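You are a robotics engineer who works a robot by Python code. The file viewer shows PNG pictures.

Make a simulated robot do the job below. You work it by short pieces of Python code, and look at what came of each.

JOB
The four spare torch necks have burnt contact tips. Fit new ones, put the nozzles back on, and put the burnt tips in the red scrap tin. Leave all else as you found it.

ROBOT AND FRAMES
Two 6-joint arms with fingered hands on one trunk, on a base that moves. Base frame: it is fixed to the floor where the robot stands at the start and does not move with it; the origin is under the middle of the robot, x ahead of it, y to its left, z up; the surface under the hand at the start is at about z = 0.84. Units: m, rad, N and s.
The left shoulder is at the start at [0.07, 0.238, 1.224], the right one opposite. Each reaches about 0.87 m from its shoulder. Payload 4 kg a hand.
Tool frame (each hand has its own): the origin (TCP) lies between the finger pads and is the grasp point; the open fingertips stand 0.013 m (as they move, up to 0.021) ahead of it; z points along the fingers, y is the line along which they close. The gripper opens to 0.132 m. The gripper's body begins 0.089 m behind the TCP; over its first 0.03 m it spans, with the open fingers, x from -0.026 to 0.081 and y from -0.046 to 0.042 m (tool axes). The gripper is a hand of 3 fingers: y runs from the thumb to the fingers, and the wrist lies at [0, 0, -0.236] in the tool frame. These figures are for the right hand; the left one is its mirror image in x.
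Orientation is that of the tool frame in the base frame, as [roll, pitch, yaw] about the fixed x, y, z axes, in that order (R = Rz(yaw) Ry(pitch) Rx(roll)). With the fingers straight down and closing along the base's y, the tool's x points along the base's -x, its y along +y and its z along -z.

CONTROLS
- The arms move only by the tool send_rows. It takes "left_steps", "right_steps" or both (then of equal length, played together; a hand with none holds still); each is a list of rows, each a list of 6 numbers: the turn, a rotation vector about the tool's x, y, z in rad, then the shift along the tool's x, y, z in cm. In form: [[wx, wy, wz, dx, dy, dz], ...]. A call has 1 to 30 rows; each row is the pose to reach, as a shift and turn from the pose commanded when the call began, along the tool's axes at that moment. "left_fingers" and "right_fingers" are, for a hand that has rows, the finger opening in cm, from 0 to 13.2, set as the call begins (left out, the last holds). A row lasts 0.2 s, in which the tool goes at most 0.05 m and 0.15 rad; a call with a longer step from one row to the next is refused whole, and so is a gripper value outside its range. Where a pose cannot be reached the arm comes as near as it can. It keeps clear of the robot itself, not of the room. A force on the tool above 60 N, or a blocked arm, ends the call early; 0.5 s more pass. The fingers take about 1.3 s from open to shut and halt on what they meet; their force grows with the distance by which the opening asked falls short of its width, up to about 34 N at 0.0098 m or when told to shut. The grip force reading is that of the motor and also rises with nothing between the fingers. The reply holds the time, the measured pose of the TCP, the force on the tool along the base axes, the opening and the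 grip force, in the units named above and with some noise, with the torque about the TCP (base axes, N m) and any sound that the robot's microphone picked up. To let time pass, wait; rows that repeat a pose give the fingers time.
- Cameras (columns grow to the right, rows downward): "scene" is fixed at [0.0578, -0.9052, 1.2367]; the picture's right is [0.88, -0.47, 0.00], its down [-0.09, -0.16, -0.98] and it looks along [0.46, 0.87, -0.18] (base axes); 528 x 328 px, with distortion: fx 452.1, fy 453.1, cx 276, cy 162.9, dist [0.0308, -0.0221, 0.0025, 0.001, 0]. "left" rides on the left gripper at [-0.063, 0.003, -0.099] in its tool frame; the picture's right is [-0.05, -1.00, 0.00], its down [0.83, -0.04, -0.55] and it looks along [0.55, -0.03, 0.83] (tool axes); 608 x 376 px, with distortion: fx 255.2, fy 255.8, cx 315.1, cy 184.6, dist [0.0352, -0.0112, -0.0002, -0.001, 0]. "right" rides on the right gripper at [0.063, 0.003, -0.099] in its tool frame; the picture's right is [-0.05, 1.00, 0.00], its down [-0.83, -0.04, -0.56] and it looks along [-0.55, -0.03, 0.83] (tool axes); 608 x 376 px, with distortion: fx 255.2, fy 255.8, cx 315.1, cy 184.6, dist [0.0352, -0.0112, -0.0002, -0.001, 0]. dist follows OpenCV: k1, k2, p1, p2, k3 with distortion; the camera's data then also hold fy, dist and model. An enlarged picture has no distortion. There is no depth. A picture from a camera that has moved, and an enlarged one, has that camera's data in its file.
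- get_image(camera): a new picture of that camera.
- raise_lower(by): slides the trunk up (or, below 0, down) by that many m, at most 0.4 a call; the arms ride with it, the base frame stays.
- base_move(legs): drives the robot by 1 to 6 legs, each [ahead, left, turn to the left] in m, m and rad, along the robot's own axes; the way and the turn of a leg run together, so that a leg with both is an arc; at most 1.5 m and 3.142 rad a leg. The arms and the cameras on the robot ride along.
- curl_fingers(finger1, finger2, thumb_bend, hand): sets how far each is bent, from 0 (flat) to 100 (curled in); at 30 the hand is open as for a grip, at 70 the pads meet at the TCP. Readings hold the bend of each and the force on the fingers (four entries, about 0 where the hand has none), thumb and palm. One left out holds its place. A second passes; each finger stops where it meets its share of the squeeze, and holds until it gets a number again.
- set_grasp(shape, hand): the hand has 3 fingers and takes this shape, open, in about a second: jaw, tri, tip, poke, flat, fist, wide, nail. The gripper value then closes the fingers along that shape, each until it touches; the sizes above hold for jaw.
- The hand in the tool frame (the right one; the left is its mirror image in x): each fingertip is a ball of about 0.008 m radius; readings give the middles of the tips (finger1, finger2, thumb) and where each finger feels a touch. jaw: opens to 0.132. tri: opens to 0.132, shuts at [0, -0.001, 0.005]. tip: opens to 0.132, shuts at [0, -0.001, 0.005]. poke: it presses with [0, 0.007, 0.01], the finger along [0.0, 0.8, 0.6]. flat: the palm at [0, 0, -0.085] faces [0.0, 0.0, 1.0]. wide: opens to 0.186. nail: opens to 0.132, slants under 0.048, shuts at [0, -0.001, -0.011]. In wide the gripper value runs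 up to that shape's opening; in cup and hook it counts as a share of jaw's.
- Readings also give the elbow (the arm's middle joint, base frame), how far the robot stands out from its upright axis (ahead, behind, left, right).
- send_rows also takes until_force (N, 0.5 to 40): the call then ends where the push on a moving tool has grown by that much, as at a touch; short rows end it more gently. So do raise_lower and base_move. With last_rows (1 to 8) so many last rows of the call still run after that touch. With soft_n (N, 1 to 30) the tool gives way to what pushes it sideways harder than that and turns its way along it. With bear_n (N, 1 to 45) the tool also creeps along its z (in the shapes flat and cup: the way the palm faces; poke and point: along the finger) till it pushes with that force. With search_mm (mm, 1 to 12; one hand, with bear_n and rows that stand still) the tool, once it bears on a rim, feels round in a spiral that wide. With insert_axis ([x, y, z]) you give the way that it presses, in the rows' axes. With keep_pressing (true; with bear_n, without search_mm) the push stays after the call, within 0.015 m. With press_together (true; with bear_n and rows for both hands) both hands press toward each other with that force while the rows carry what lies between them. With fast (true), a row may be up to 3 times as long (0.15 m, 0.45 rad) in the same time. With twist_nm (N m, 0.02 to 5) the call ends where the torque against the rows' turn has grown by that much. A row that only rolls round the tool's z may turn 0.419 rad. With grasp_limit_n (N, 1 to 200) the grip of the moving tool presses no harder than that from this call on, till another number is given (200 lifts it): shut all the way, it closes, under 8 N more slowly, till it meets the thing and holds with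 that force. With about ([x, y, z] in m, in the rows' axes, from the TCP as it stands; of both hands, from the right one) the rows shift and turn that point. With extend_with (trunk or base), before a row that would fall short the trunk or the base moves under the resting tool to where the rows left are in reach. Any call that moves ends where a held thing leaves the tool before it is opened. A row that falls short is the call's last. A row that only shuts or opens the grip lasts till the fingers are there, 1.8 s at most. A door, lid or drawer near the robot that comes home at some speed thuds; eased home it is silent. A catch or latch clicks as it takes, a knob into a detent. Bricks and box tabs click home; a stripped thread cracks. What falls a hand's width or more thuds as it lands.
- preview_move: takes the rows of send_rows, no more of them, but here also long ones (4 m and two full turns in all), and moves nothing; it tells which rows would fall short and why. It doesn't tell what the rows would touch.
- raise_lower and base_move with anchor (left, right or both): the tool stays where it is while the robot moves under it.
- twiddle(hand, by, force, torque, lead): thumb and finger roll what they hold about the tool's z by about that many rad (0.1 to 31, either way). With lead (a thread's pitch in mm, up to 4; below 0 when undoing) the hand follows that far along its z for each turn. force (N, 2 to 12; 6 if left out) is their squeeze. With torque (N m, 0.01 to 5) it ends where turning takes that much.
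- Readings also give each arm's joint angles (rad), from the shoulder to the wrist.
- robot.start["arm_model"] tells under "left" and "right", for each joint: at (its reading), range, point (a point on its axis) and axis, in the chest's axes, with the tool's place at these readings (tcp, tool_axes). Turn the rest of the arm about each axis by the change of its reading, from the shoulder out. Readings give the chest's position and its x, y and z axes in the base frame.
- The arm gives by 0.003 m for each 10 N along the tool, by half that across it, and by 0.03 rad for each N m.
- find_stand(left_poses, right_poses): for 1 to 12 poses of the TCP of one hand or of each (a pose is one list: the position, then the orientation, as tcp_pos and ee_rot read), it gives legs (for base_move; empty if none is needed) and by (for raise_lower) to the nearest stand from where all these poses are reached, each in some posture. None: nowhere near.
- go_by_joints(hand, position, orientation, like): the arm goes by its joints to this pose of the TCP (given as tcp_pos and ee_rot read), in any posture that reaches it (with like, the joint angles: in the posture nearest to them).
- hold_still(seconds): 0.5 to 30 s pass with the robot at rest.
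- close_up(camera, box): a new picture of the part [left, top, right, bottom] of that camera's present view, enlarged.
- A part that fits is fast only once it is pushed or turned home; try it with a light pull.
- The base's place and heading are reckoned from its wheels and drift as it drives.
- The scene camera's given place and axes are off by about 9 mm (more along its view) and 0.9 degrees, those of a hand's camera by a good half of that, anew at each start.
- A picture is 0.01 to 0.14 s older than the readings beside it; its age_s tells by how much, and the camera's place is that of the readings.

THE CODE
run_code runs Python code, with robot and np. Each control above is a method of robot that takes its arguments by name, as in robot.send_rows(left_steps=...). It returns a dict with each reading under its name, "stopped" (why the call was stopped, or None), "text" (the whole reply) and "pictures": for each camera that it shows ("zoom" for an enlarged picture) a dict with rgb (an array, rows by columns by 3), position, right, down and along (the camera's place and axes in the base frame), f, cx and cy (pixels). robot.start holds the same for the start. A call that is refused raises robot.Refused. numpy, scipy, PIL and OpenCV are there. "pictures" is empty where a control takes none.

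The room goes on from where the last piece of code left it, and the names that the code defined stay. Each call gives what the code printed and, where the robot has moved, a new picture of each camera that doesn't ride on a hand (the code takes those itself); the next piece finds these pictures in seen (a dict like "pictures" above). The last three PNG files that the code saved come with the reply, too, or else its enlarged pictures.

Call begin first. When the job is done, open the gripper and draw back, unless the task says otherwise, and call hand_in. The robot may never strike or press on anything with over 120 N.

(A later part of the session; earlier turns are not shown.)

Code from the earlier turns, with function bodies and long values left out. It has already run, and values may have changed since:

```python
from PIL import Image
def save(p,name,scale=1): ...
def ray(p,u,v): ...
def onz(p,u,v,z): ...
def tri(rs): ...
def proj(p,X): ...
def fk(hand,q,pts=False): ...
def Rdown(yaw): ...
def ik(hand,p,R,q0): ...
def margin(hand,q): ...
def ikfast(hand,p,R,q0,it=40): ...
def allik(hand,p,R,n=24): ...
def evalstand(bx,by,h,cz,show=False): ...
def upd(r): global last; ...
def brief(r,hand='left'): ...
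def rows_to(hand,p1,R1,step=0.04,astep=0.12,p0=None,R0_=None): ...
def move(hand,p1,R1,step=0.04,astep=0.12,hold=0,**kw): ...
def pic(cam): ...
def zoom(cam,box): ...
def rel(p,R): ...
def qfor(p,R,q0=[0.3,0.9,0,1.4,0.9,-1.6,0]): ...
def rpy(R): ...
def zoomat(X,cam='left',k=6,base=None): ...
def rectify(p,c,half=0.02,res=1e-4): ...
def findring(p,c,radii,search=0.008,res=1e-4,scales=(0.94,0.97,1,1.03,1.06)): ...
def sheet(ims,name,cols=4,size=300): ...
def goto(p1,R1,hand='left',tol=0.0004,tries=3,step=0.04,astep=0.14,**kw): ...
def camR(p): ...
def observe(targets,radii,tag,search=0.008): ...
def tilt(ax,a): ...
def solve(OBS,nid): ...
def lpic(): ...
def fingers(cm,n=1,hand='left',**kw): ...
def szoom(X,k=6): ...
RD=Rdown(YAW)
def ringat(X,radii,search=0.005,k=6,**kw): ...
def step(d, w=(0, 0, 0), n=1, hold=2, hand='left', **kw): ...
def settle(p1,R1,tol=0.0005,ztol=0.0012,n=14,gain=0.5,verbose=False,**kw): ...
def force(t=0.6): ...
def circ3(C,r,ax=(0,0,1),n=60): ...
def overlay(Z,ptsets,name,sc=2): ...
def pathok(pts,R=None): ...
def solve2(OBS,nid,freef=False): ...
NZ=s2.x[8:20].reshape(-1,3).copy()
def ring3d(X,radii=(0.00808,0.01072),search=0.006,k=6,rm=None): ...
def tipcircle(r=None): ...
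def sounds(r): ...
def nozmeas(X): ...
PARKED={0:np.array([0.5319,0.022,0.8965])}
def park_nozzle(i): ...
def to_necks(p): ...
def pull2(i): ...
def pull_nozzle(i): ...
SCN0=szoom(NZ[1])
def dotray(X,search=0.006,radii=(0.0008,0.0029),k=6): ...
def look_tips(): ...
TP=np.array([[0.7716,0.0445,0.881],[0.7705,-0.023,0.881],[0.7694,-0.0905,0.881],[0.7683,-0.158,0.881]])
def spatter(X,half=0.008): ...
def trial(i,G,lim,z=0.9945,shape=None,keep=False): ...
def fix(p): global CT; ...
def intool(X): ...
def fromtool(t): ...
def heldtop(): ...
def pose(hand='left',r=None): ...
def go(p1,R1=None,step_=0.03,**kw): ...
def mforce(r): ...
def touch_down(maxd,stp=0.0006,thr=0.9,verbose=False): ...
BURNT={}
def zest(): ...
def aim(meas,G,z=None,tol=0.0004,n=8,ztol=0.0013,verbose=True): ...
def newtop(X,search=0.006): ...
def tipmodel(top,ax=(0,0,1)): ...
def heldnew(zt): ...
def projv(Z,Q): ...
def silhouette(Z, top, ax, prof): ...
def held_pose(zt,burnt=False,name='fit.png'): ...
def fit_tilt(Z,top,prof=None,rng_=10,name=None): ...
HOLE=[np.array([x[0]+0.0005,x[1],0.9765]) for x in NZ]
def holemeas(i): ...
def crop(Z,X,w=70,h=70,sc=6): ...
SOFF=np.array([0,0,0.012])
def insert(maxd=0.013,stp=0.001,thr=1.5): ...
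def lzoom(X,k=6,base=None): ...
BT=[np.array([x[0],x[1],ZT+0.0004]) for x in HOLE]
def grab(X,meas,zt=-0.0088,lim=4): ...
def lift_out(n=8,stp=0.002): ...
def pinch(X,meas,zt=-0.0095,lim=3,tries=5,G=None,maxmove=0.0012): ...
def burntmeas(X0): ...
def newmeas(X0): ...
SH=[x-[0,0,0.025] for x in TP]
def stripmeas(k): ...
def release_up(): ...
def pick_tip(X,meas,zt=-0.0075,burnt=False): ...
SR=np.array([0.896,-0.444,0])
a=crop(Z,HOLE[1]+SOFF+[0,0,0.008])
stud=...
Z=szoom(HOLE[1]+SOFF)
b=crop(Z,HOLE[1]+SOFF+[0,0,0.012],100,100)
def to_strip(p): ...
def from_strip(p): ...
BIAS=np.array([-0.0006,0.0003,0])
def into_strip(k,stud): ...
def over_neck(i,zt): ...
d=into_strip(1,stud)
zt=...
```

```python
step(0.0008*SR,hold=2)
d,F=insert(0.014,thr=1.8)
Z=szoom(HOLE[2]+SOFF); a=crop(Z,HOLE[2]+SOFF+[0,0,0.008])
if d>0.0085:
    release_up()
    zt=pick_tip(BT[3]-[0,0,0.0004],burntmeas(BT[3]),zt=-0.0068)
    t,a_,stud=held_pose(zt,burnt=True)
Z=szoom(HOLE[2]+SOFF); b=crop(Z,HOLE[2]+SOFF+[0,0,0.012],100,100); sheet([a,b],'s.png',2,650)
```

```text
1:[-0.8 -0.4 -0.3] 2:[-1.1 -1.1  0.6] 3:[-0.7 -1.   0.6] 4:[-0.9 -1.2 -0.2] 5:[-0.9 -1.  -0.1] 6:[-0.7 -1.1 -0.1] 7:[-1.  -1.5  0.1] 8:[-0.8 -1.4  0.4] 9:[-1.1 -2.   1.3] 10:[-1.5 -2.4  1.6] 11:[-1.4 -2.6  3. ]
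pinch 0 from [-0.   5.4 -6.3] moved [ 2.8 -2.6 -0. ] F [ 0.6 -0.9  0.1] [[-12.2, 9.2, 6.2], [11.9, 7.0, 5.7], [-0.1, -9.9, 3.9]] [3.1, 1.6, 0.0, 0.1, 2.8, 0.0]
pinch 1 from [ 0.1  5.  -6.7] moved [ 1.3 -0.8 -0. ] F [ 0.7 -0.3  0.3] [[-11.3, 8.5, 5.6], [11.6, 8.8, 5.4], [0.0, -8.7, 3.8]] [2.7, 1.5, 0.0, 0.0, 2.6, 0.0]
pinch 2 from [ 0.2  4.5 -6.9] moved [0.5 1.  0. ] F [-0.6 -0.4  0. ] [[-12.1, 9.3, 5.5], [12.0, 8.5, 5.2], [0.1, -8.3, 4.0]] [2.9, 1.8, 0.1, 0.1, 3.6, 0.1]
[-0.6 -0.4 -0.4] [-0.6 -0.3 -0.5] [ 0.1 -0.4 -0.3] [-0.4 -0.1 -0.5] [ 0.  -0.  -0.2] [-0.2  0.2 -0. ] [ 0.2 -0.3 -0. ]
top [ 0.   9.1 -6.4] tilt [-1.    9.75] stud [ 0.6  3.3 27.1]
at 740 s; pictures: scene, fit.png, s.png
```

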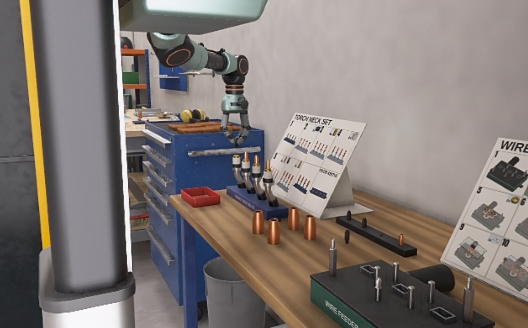

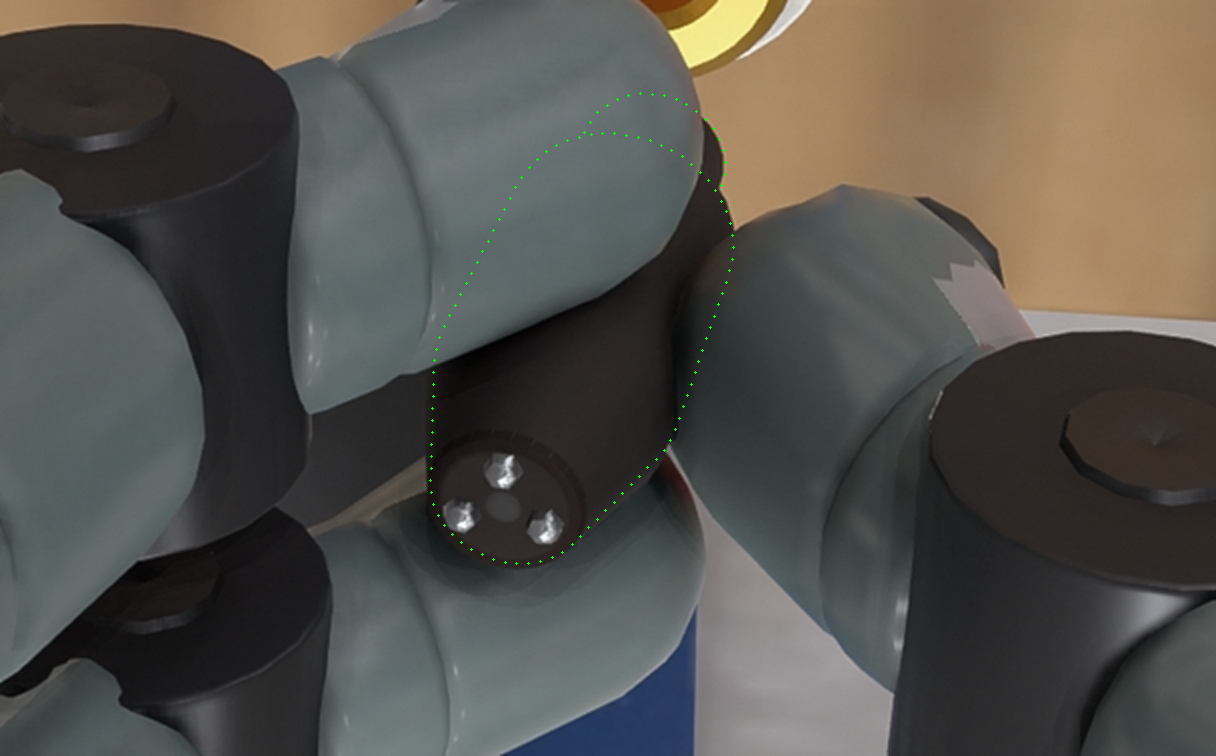

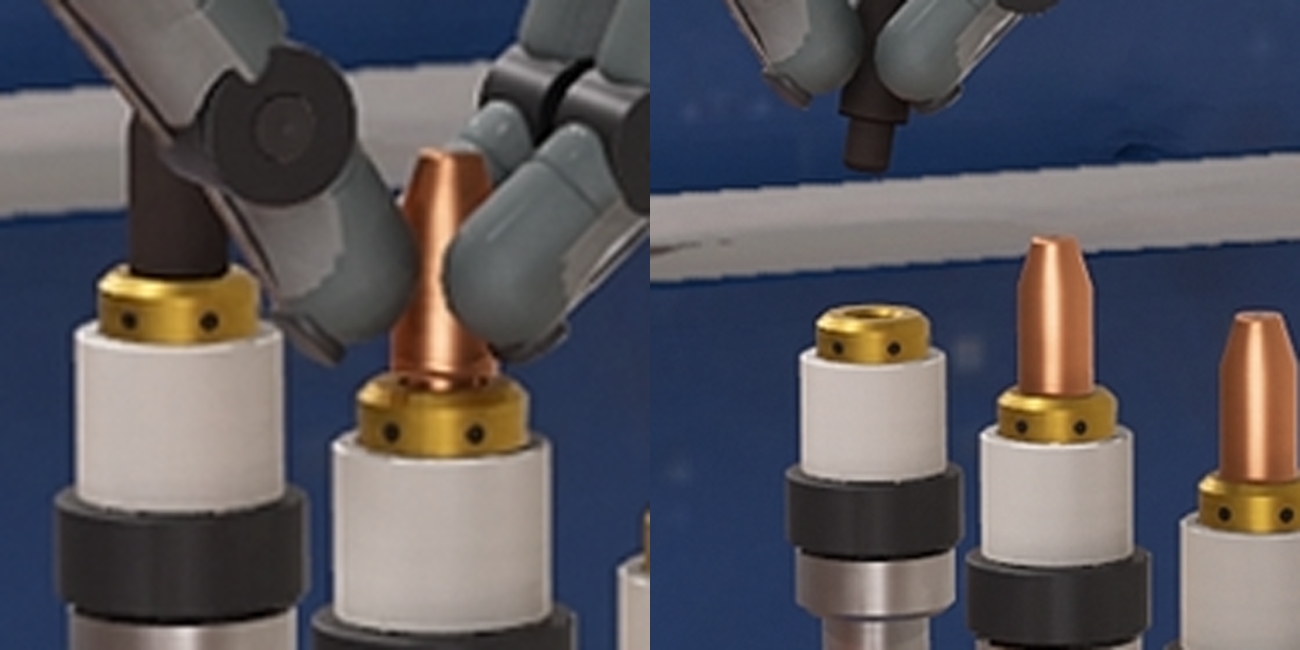

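```python
t,a_,stud=held_pose(zt,burnt=True)
def tiltR(a):  # hand orientation that makes a tip with in-hand tilt a (deg) stand upright
    v=RD@np.array([np.tan(np.radians(a[0])),np.tan(np.radians(a[1])),-1]); v/=np.linalg.norm(v)
    w=np.cross(v,[0,0,1]); return w/np.linalg.norm(w)*np.arcsin(np.linalg.norm(w)) if np.linalg.norm(w)>1e-6 else np.zeros(3)
C=aim(holemeas(3),stud[:2],tol=0.0003); gap=intool(C)[2]-stud[2]; print('gap',gap)
r=step((0,0,-(gap-0.002)),n=6,until_force=3); print(sounds(r),heldtop())
Z=szoom(HOLE[3]+SOFF); Image.fromarray(crop(Z,HOLE[3]+SOFF+[0,0,0.008])).save('z0.png')
```

```text
top [ 0.   9.1 -6.4] tilt [-0.75  9.75] stud [ 0.5  3.3 27.1]
aim 2 in tool [ 0.5  3.1 52.7] tcp [0.6134 0.4589 1.0294] z 1.0292
gap 0.025650710880919463
[] [-1.2  8.9 -8.5]
at 743 s; pictures: scene, fit.png, z0.png
```

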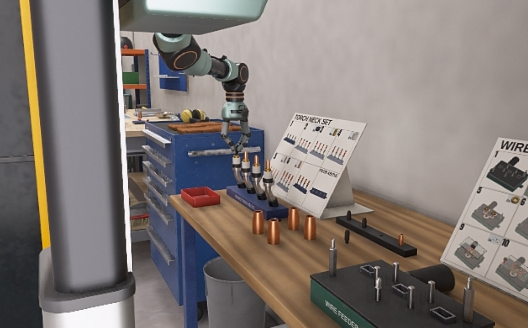

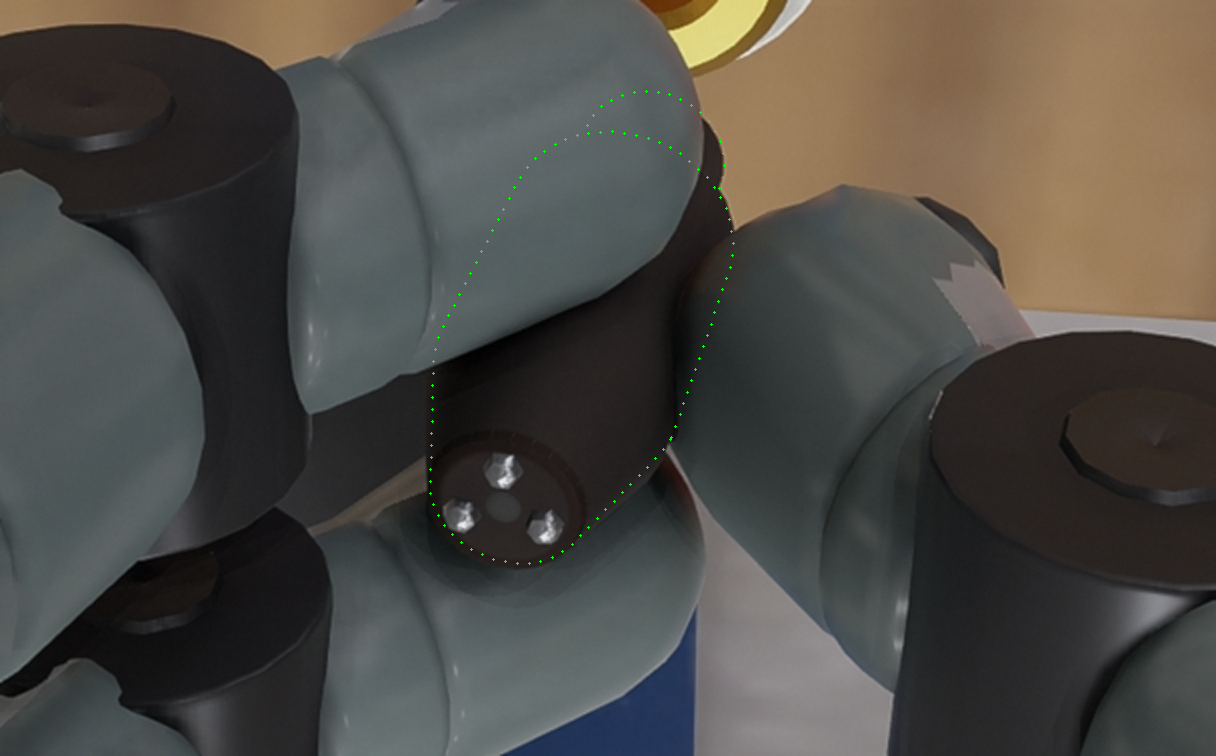

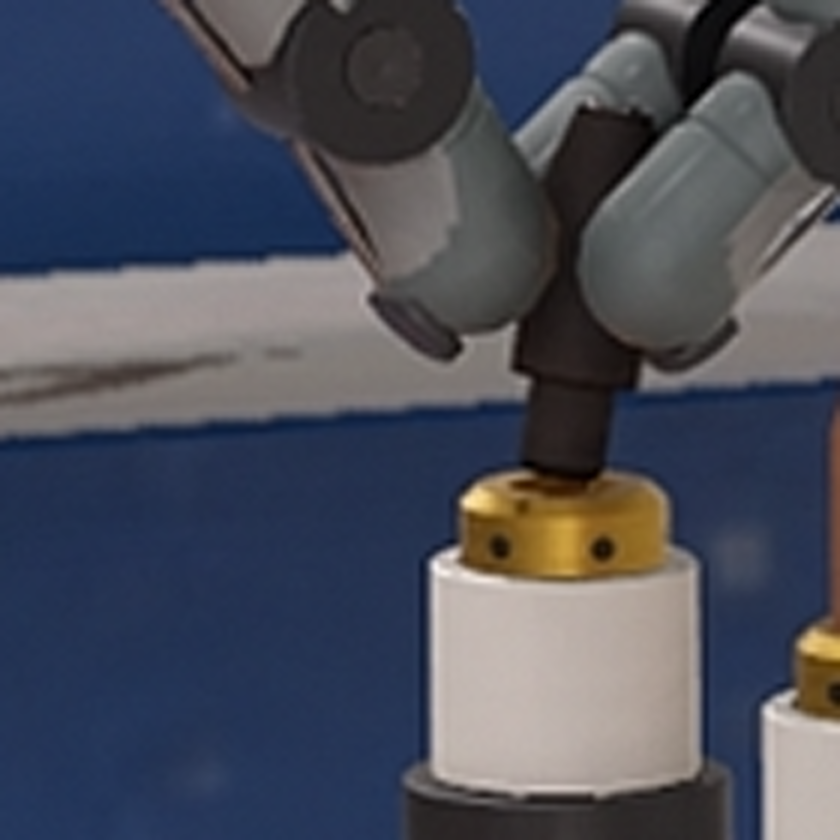

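```python
def insert(maxd=0.013,stp=0.001,thr=1.8,lean=(0,0),start=0.003):
    F0=force(1.5)[0]; d=0; log=[]
    while d<maxd-1e-6:
        lat=-RD@np.array([np.tan(np.radians(lean[0])),np.tan(np.radians(lean[1])),0])*stp*1.3 if d>=start-1e-6 else np.zeros(3)
        r=step(lat+[0,0,-stp],hold=4); d+=stp; F=mforce(r)-F0; log.append('%.0f:%s%s'%(d*1000,F.round(1),sounds(r) or ''))
        if F[2]>thr: break
    print(' '.join(log)); return d,F
d,F=insert(0.012,lean=a_)
Z=szoom(HOLE[3]+SOFF); a=crop(Z,HOLE[3]+SOFF+[0,0,0.008])
if d>0.0075:
    fingers(1.0,1); fingers(2.2,2)
    zt,ok=pinch(BT[3]-[0,0,0.0004],burntmeas(BT[3]),zt=-0.0078,tries=5,maxmove=0.0015)
    if ok:
        lift_out(7,0.002); step((0,0,0.02),n=4)
        t,a_,stud=held_pose(zt,burnt=True)
Z=szoom(HOLE[3]+SOFF); b=crop(Z,HOLE[3]+SOFF+[0,0,0.03],100,100); sheet([a,b],'s.png',2,650)
```

```text
1:[-1.4  0.2  0.8] 2:[-1.2 -0.   0.6] 3:[-1.4 -0.1  0.7] 4:[-1.4 -0.2  0.9] 5:[-1.3 -0.3  1.3] 6:[-1.5 -0.8  1.1] 7:[-1.4 -0.6  2.2]
at 752 s; pictures: scene, s.png
```

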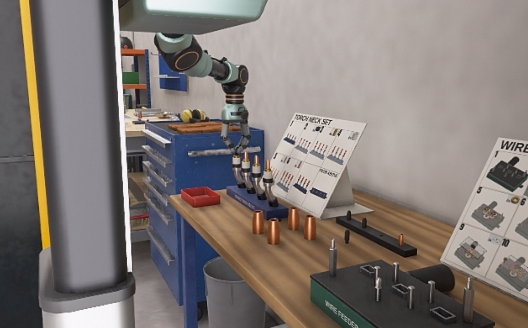

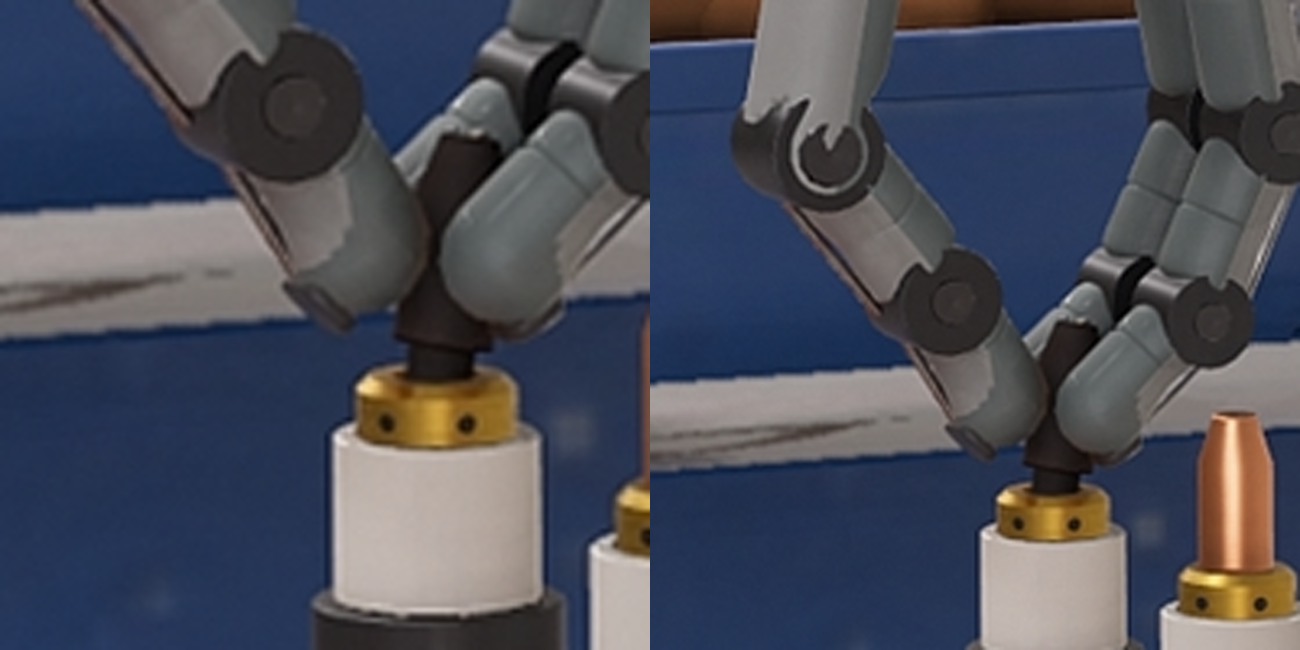

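```python
def force(t=0.6):
    r=upd(robot.hold_still(seconds=t)); return mforce(r),np.array(r['left_ft_torque'])
r=upd(robot.hold_still(seconds=1)); print([k for k in r if 'force' in k], r['left_ft_force'], r.get('left_mean force'))
for k in range(2):
    r=step((-0.0006,0,-0.0008),hold=4); print(mforce(r))
fingers(0.9,2); Z=szoom(HOLE[3]+SOFF); a=crop(Z,HOLE[3]+SOFF+[0,0,0.008])
fingers(2.2,2)
zt,ok=pinch(BT[3]-[0,0,0.0004],burntmeas(BT[3]),zt=-0.0078,tries=5,maxmove=0.0015)
if ok:
    lift_out(7,0.002); step((0,0,0.02),n=4)
    t,a_,stud=held_pose(zt,burnt=True)
Z=szoom(HOLE[3]+SOFF); b=crop(Z,HOLE[3]+SOFF+[0,0,0.03],100,100); sheet([a,b],'s.png',2,650)
```

```text
['left_ft_force', 'left_mean force', 'left_grip_force', 'left_finger forces', 'right_ft_force', 'right_mean force', 'right_grip_force', 'right_finger forces'] [-0.3, -1.9, 1.1] [-0.33, -0.84, 1.33]
[-0.14 -0.61  1.67]
[-0.67 -0.64  2.54]
pinch 0 from [ 1.1  5.7 -7. ] moved [ 1.4 -1.2 -0. ] F [ 0.41 -0.72  0.09] [[-11.5, 9.1, 5.8], [12.2, 7.2, 5.3], [0.3, -8.8, 4.4]] [3.8, 2.2, 0.0, 0.0, 3.3, 0.0]
pinch 1 from [ 0.6  5.2 -9.1] moved [-0.3 -0.7 -0. ] F [ 0.07 -0.08 -0.21] [[-12.1, 10.5, 4.9], [11.6, 7.5, 5.0], [-0.9, -9.3, 3.6]] [1.6, 1.4, 0.0, 0.0, 2.2, 0.1]
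[-0.   0.1 -0.2] [ 0.2  0.2 -0.4] [ 0.1  0.2 -0.1] [ 0.  -0.1 -0.2] [ 0.1 -0.  -0.5] [-0.   0.  -0.3] [ 0.1  0.1 -0.1]
top [ 0.5  4.7 -8.4] tilt [-1.5  0.5] stud [ 1.3  4.4 25.5]
at 779 s; pictures: scene, fit.png, s.png
```

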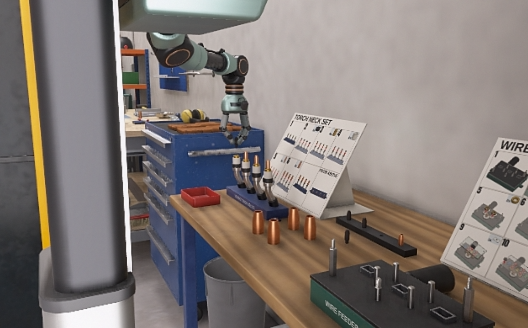

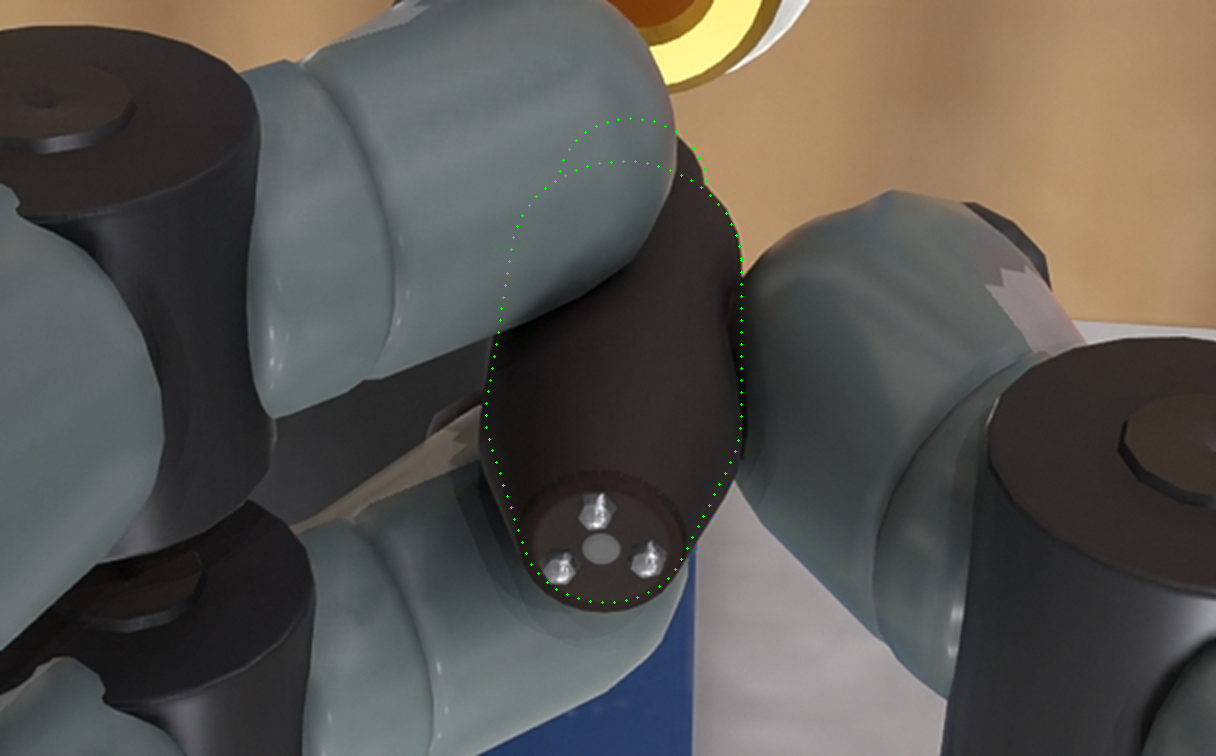

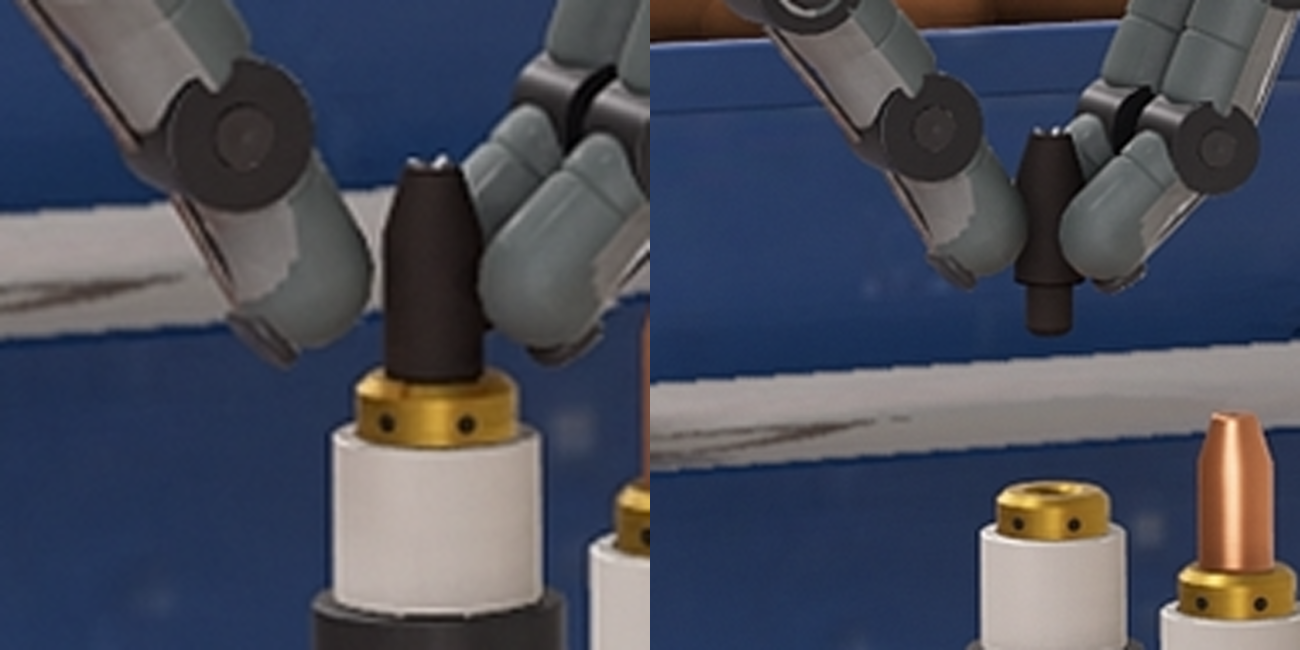

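```python
d=into_strip(2,stud)
if d>0.0085:
    release_up(); BURNT[3]=TP[2].copy()
for dy in (-0.05,-0.07):
    for p in [(0.763,-0.158-dy,0.872),(0.763,-0.158-dy,0.915),(0.763,-0.158-dy,0.93)]:
        print(dy,p,robot.preview_move(left_steps=rows_to('left',p,RD))['text'].split('\n')[0][:110])
    for p in [(0.612,0.457-dy,0.99),(0.612,0.457-dy,1.05),(0.615,0.15-dy,1.047)]:
        q,e,m=qfor(p,RD); print(p,q.round(2),round(e,4),round(m,2))
```

```text
aim 3 in tool [ 0.4  4.9 58.1] tcp [ 0.7645 -0.0912  0.9141] z 0.9142
gap 0.032486666459342686
[]
1:[ 0.2  0.  -0. ] 2:[ 0.3 -0.  -0.2] 3:[0.3 0.4 0.1] 4:[ 0.1  0.4 -0.2] 5:[-0.1 -0.  -0.1] 6:[0.1 0.2 0.2] 7:[0.  0.7 0.1] 8:[-0.2  0.4  0.1] 9:[0.2 1.  0. ] 10:[0.2 0.4 0. ] 11:[0.1 0.3 0. ] 12:[ 0.6 -0.   0.1] 13:[-0.2  0.6  1. ]
-0.05 (0.763, -0.108, 0.872) every row is in reach
-0.05 (0.763, -0.108, 0.915) every row is in reach
-0.05 (0.763, -0.108, 0.93) every row is in reach
(0.612, 0.507, 0.99) [ 0.9   0.86  0.    0.03  0.54 -1.22 -1.02] 0.0388 0.0
(0.612, 0.507, 1.05) [ 0.81  0.95  0.    0.3   0.61 -1.4  -0.9 ] 0.0002 0.27
(0.615, 0.2, 1.047) [-0.03  0.86  0.    1.82  0.87 -1.7   0.2 ] 0.0 0.31
-0.07 (0.763, -0.088, 0.872) every row is in reach
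-0.07 (0.763, -0.088, 0.915) every row is in reach
-0.07 (0.763, -0.088, 0.93) every row is in reach
(0.612, 0.527, 0.99) [ 0.9   0.86  0.    0.03  0.55 -1.24 -1.06] 0.0651 0.0
(0.612, 0.527, 1.05) [ 1.03  0.92  0.    0.03  0.45 -1.31 -1.04] 0.0297 0.0
(0.615, 0.22, 1.047) [-0.04  0.91  0.    1.78  0.92 -1.65  0.17] 0.0 0.35
at 810 s; pictures: scene, s.png
```

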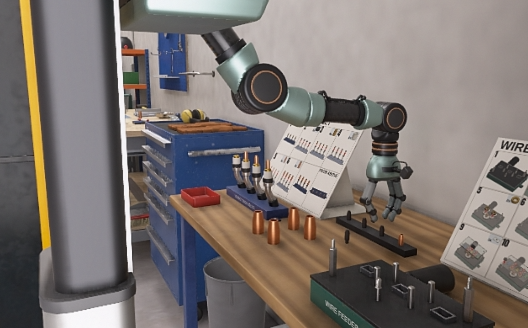

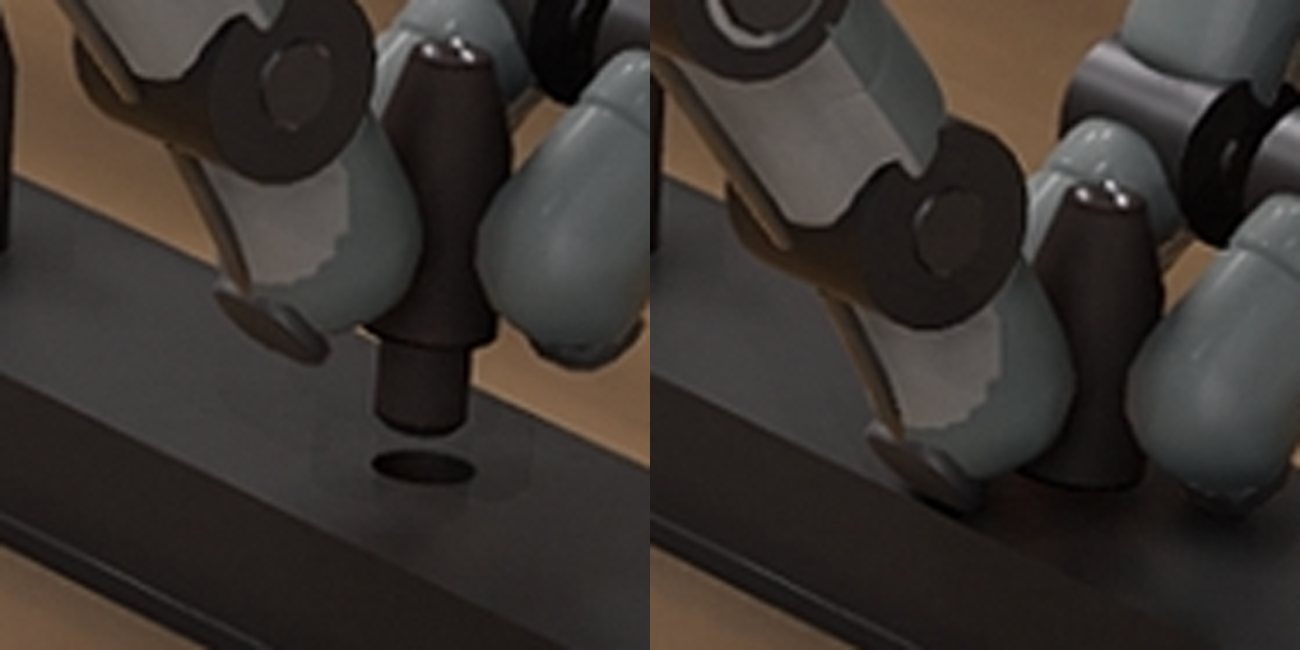

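```python
go((0.763,-0.09,0.925))
r=upd(robot.base_move(legs=[[0,-0.067,0]])); brief(r); print(r['robot x, y, heading'])
r=upd(robot.hold_still(seconds=1))
C,rr,q,vis=newtop(TP[3],search=0.012); print(C,rr*1000,q,intool(C),TP[3])
save(lpic(),'b.png',1.5)
if q>0.6:
    X=C.copy()
    zt=pick_tip(X,newmeas(X),zt=-0.0085)
    lpic(); t,a_,stud=held_pose(zt)
```

```text
t=812.2 left p [ 0.7606 -0.1599  0.9254] rpy [ 3.14  -0.007  1.574] F [-0.4, -0.5, -0.7] T [0.02, -0.04, 0.01] w 0.0274 g 0.0 stop: None
[0.2072, -0.3041, -0.004]
[ 0.7681 -0.1573  0.881 ] [0.7548 2.7194] 0.7625 [-0.002   0.0059  0.044 ] [ 0.7683 -0.158   0.881 ]
pinch 0 from [-0.1  5.5 -9.1] moved [ 0.7 -2.9 -0. ] F [ 0.63 -0.15 -0.15] [[-12.1, 4.7, 5.0], [11.8, 8.8, 6.4], [0.4, -10.6, 3.3]] [1.7, 2.9, 0.0, 0.0, 2.8, 0.0]
pinch 1 from [ 0.6  4.7 -7.4] moved [0.4 0.5 0. ] F [0.34 0.15 0.09] [[-11.3, 9.4, 4.0], [11.4, 8.9, 5.6], [-0.1, -8.7, 3.8]] [2.0, 2.7, 0.0, 0.1, 3.2, 0.0]
[ 0.7  0.4 -0.3] [ 0.6  0.3 -0.4] [ 0.3 -0.3 -0.5] [ 0.5  0.2 -0.4] [-0.  -0.4 -0.2] [-0.2  0.3 -0.2] [ 0.4 -0.3 -0.4]
top [ 0.6  5.4 -7.9] tilt [-6.25  2.25] stud [ 4.3  4.  25.9]
at 839 s; pictures: scene, b.png, fit.png
```

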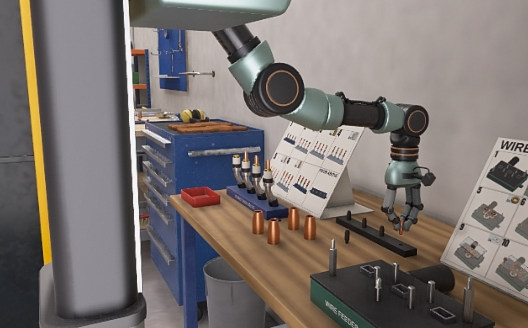

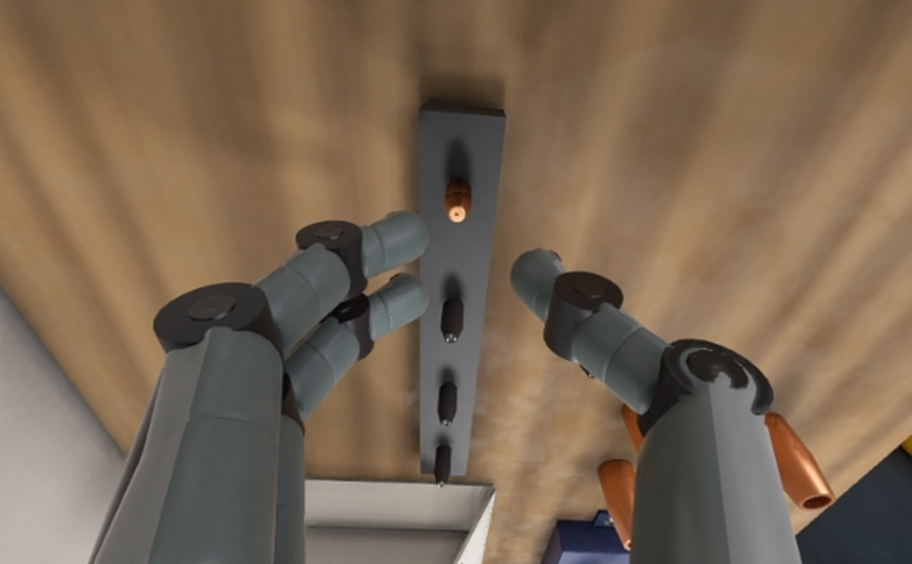

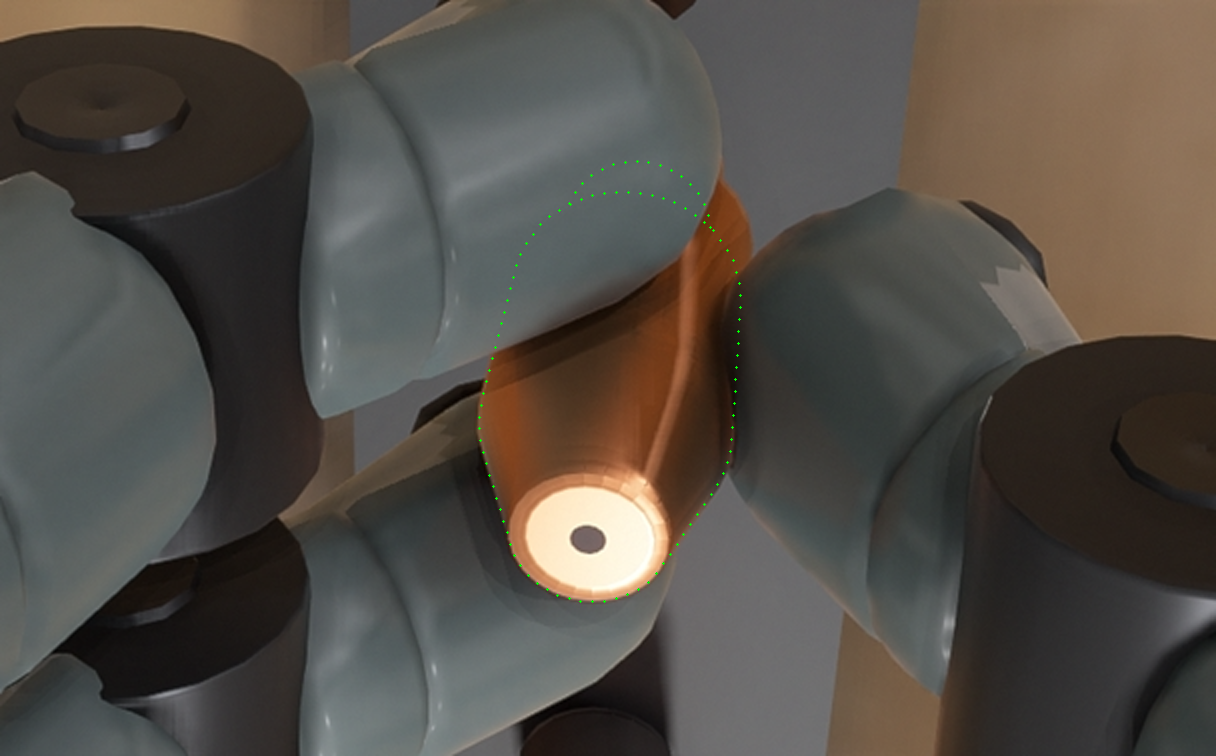

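```python
go((0.763,-0.14,0.928)); go((0.70,-0.06,0.955))
r=upd(robot.base_move(legs=[[0,0.067,0]])); brief(r); print(r['robot x, y, heading'])
go((0.66,0.05,0.965)); go((0.62,0.11,0.98)); go((0.614,0.15,1.047)); go((0.612,0.457,1.047)); go(HOLE[3]+[-0.005,0,0.056])
C3,C,q,vis=ring3d(HOLE[3],radii=(0.00522,0.00804),search=0.008); print(C3,C,q,HOLE[3])
over_neck(3,zt)
```

```text
t=842.8 left p [0.7021 0.0085 0.9527] rpy [3.139 0.005 1.571] F [-0.3, 0.2, 0.0] T [-0.03, 0.01, 0.01] w 0.0008 g 3.0 stop: None
[0.2058, -0.2352, -0.009]
[0.6167 0.4597 0.9767] [0.6167 0.4598 0.9765] 0.6791666666666667 [0.6181 0.4572 0.9765]
top [ 0.6  5.9 -7.9] tilt [1.5 4. ] stud [-0.3  3.6 26. ]
aim 4 in tool [-1.2  4.1 54.1] tcp [0.612  0.4623 1.0313] z 1.0313
gap 0.028027950052246852
[]
at 855 s; pictures: scene, fit.png, z0.png
```

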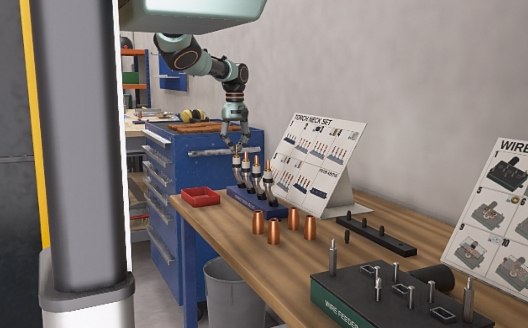

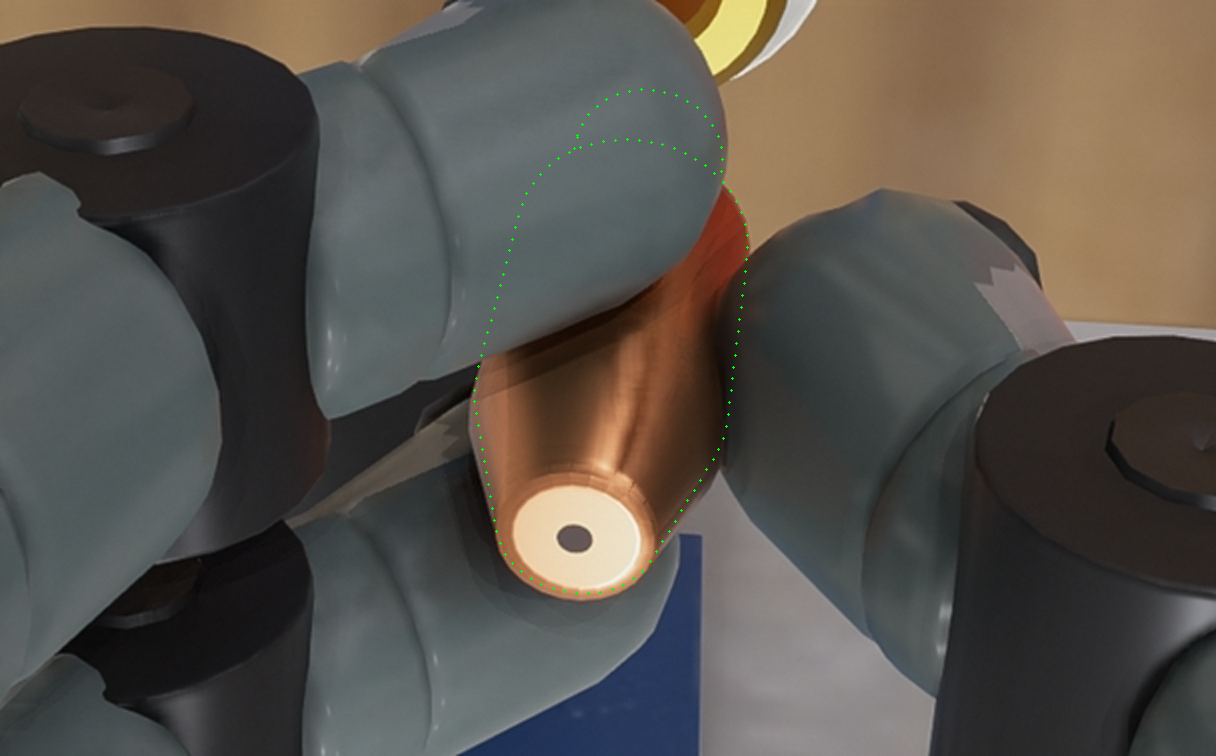

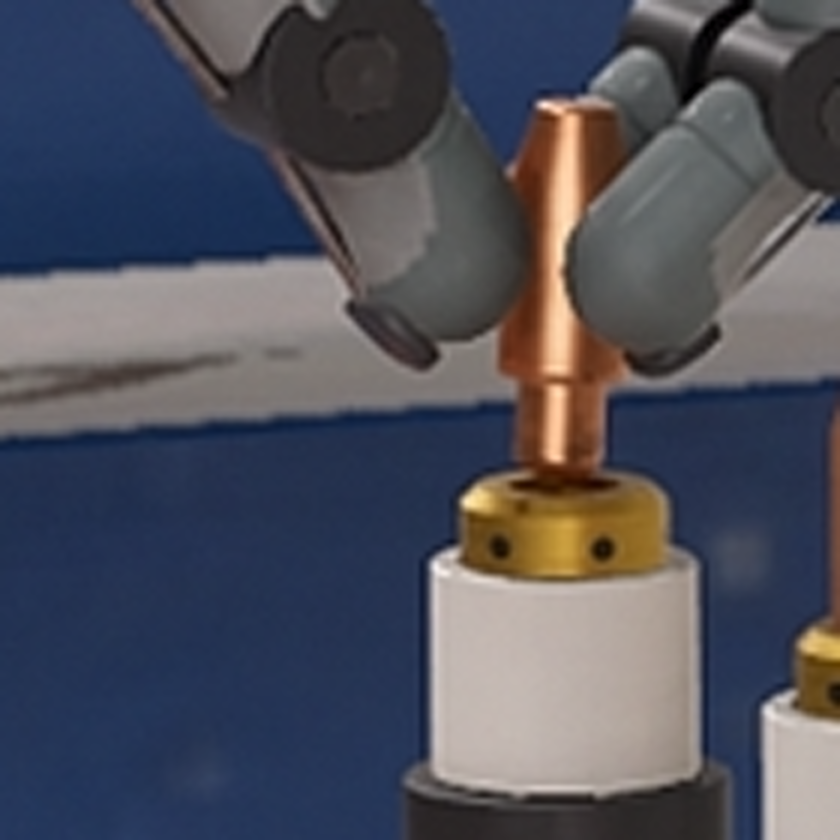

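```python
step((0.0,-0.0008,0),hold=2)
d,F=insert(0.013,lean=(0,3))
if d>0.0085:
    release_up()
    go((0.612,0.44,1.06))
Z=szoom(NZ[1]); sheet([SCN0['rgb'][80:300,120:420],Z['rgb'][80:300,120:420]],'s.png',2,800)
```

```text
1:[-0.1 -0.1  0.1] 2:[-0.3 -1.   0.6] 3:[-0.3 -0.6  0.3] 4:[-0.1 -0.7  0.2] 5:[-0.1 -0.5  0.5] 6:[-0.5 -0.9  0.5] 7:[ 0.  -1.4  0.7] 8:[ 0.  -1.1  0.9] 9:[ 0.3 -1.1  0.7] 10:[-0.1 -1.   0.5] 11:[-0.1 -1.5  2.5]
at 874 s; pictures: scene, s.png
```

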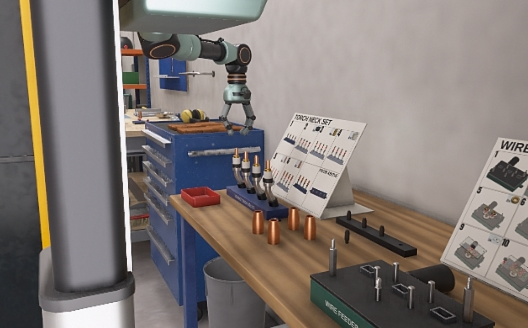

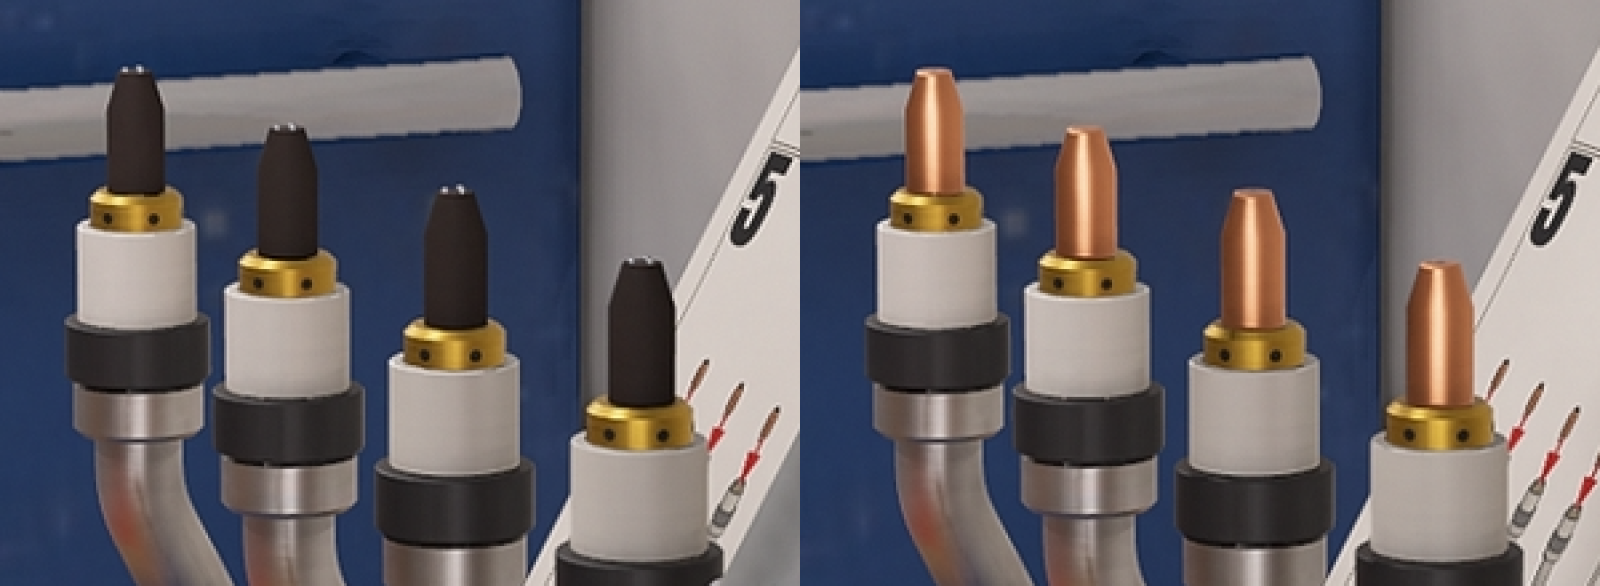

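```python
ims=[]; SL=[np.array([h[0]-0.001,h[1]+0.002,0.9695]) for h in HOLE]; rs=[]
for y in (0.44,0.48,0.40):
    go((0.612,y,1.06))
    for i in (3,2):
        B=lpic(); u,v=proj(B,SL[i])
        if v<30: continue
        C,rr,q,vis=ringat(SL[i],[0.0123],search=0.004,scales=(0.98,1,1.02)); ims.append(vis)
        C2,rr2,q2,vis2=ringat(SL[i]+[0,0,0.007],[0.00804],search=0.004,scales=(0.98,1,1.02)); ims.append(vis2)
        C3,rr3,q3,vis3=newtop(SL[i]+[0,0,0.032])
        print(y,i,'sleeve',C,(rr*1000).round(2),round(q,2),'brass',C2,(rr2*1000).round(2),round(q2,2),'tip',C3,round(q3,2))
sheet(ims,'s.png',4,330)
```

```text
0.44 3 sleeve [0.618  0.4588 0.9695] [12.26] 0.69 brass [0.6182 0.4594 0.9765] [8.07] 0.72 tip [0.6181 0.4597 1.0015] 0.89
0.48 3 sleeve [0.6164 0.4586 0.9695] [12.22] 0.78 brass [0.6147 0.4567 0.9765] [7.92] 0.32 tip [0.6165 0.4593 1.0015] 0.75
0.4 3 sleeve [0.6176 0.4595 0.9695] [12.26] 0.71 brass [0.6177 0.4601 0.9765] [8.08] 0.72 tip [0.6176 0.4605 1.0015] 0.85
0.4 2 sleeve [0.6161 0.3797 0.9695] [12.28] 0.6 brass [0.6154 0.3823 0.9765] [8.21] 0.31 tip [0.6158 0.3798 1.0015] 0.74
at 877 s; pictures: scene, s.png
```

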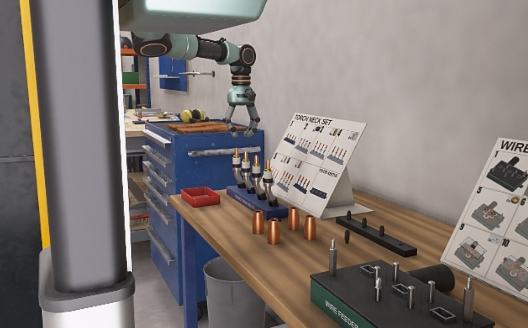

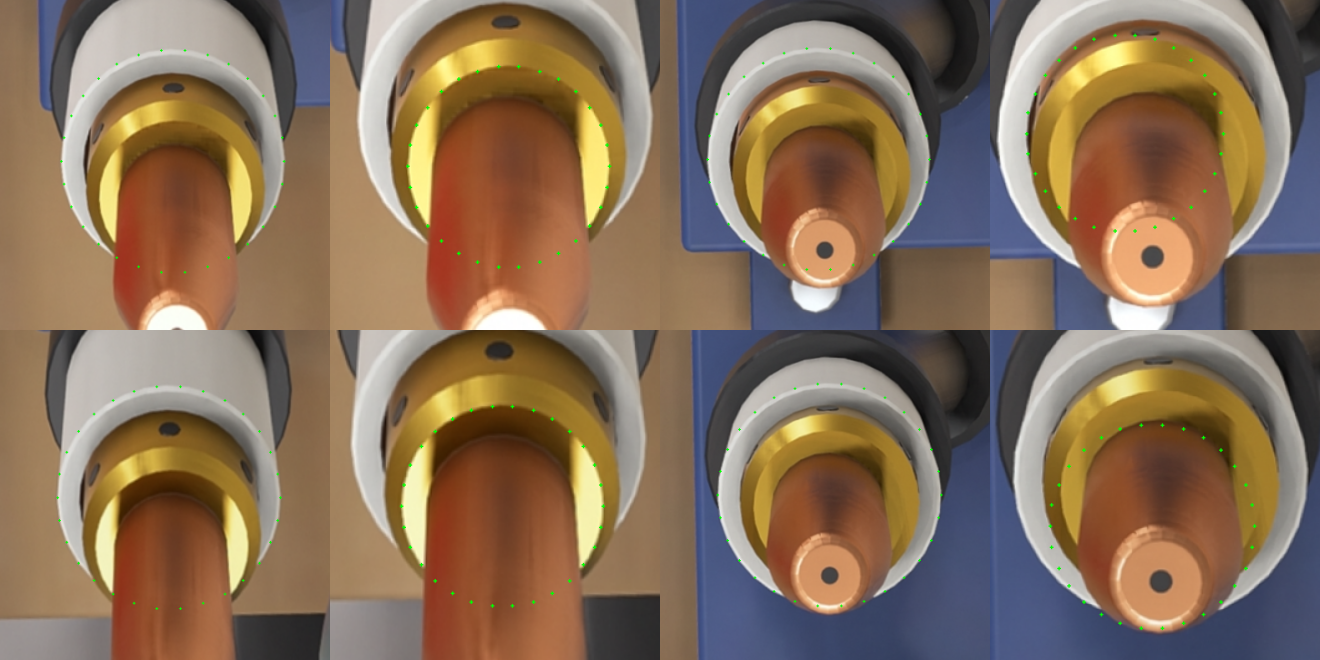

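```python
DRIFT=np.array([-0.0005,0.002,0])
SL=[np.array([x[0],x[1],0.9685])+DRIFT+[0.0005,0,0] for x in NZ]
NOZPROF=[[(0.0,0.01072),(0.024,0.0148),(0.059,0.0148)]]
def nozmeas(X0,search=0.006):
    def f(X=None):
        C3,C,q,vis=ring3d(X0 if X is None else X,search=search); assert q>0.5,q; return C3
    return f
def noz_pose(name='fit.png'):
    lpic(); C3,C,q,vis=ring3d(fromtool([0,0.002,-0.0345])); t=intool(C3)
    Z=lzoom(fromtool([0,0.002,-0.008]),k=2.4); top=fromtool(t)
    a,ax,vis=fit_tilt(Z,top,NOZPROF,rng_=6,name=name); bot=intool(top-ax*0.059)
    print('nozzle top',(t*1000).round(1),round(q,2),'tilt',a,'bottom',(bot*1000).round(1)); return t,a,bot
def fetch_nozzle(i):
    q=pose()[0]; go((q[0],q[1],1.05)); go((0.614,0.15,1.047)); go((0.615,0.11,0.98))
    upd(robot.set_grasp(shape='tri',hand='left')); fingers(5.0,2)
    X=PARKED[i]+DRIFT; X[2]=0.896
    go((X[0],X[1],0.95)); go(X+[-0.001,0,0.03]); C=nozmeas(X,0.009)(); X[:2]=C[:2]
    go([C[0]-0.0015,C[1],0.8625],step=0.01,until_force=4)
    C=aim(nozmeas(X),(-0.0002,0.0018),z=0.8625); t0=intool(C)
    r=fingers(0,3,grasp_limit_n=30); F=force(0.8)[0]; print('grip',r['left_gripper_width'],tipcircle(r),F,(t0*1000).round(1))
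    noz_pose('fit0.png')
    r=step((0,0,0.03),n=4); r=step((0,0,0.06),n=3)
    return noz_pose()
t,a_,bot=fetch_nozzle(3)
save(szoom(pose()[0]+SOFF),'z0.png',2)
```

```text
aim 2 in tool [ -0.4   2.  -32. ] tcp [0.6225 0.0896 0.8636] z 0.863
grip 0.0232 (array([-1. ,  2.4]), np.float64(20.0)) [-0.31  0.22 -0.11] [ -0.4   2.  -32. ]
nozzle top [  0.    3.7 -33. ] 0.61 tilt [-1.    1.75] bottom [ 1.1  1.9 26. ]
nozzle top [  0.1   3.7 -32.9] 0.65 tilt [-1.  2.] bottom [ 1.1  1.7 26. ]
at 896 s; pictures: scene, fit0.png, fit.png, z0.png
```

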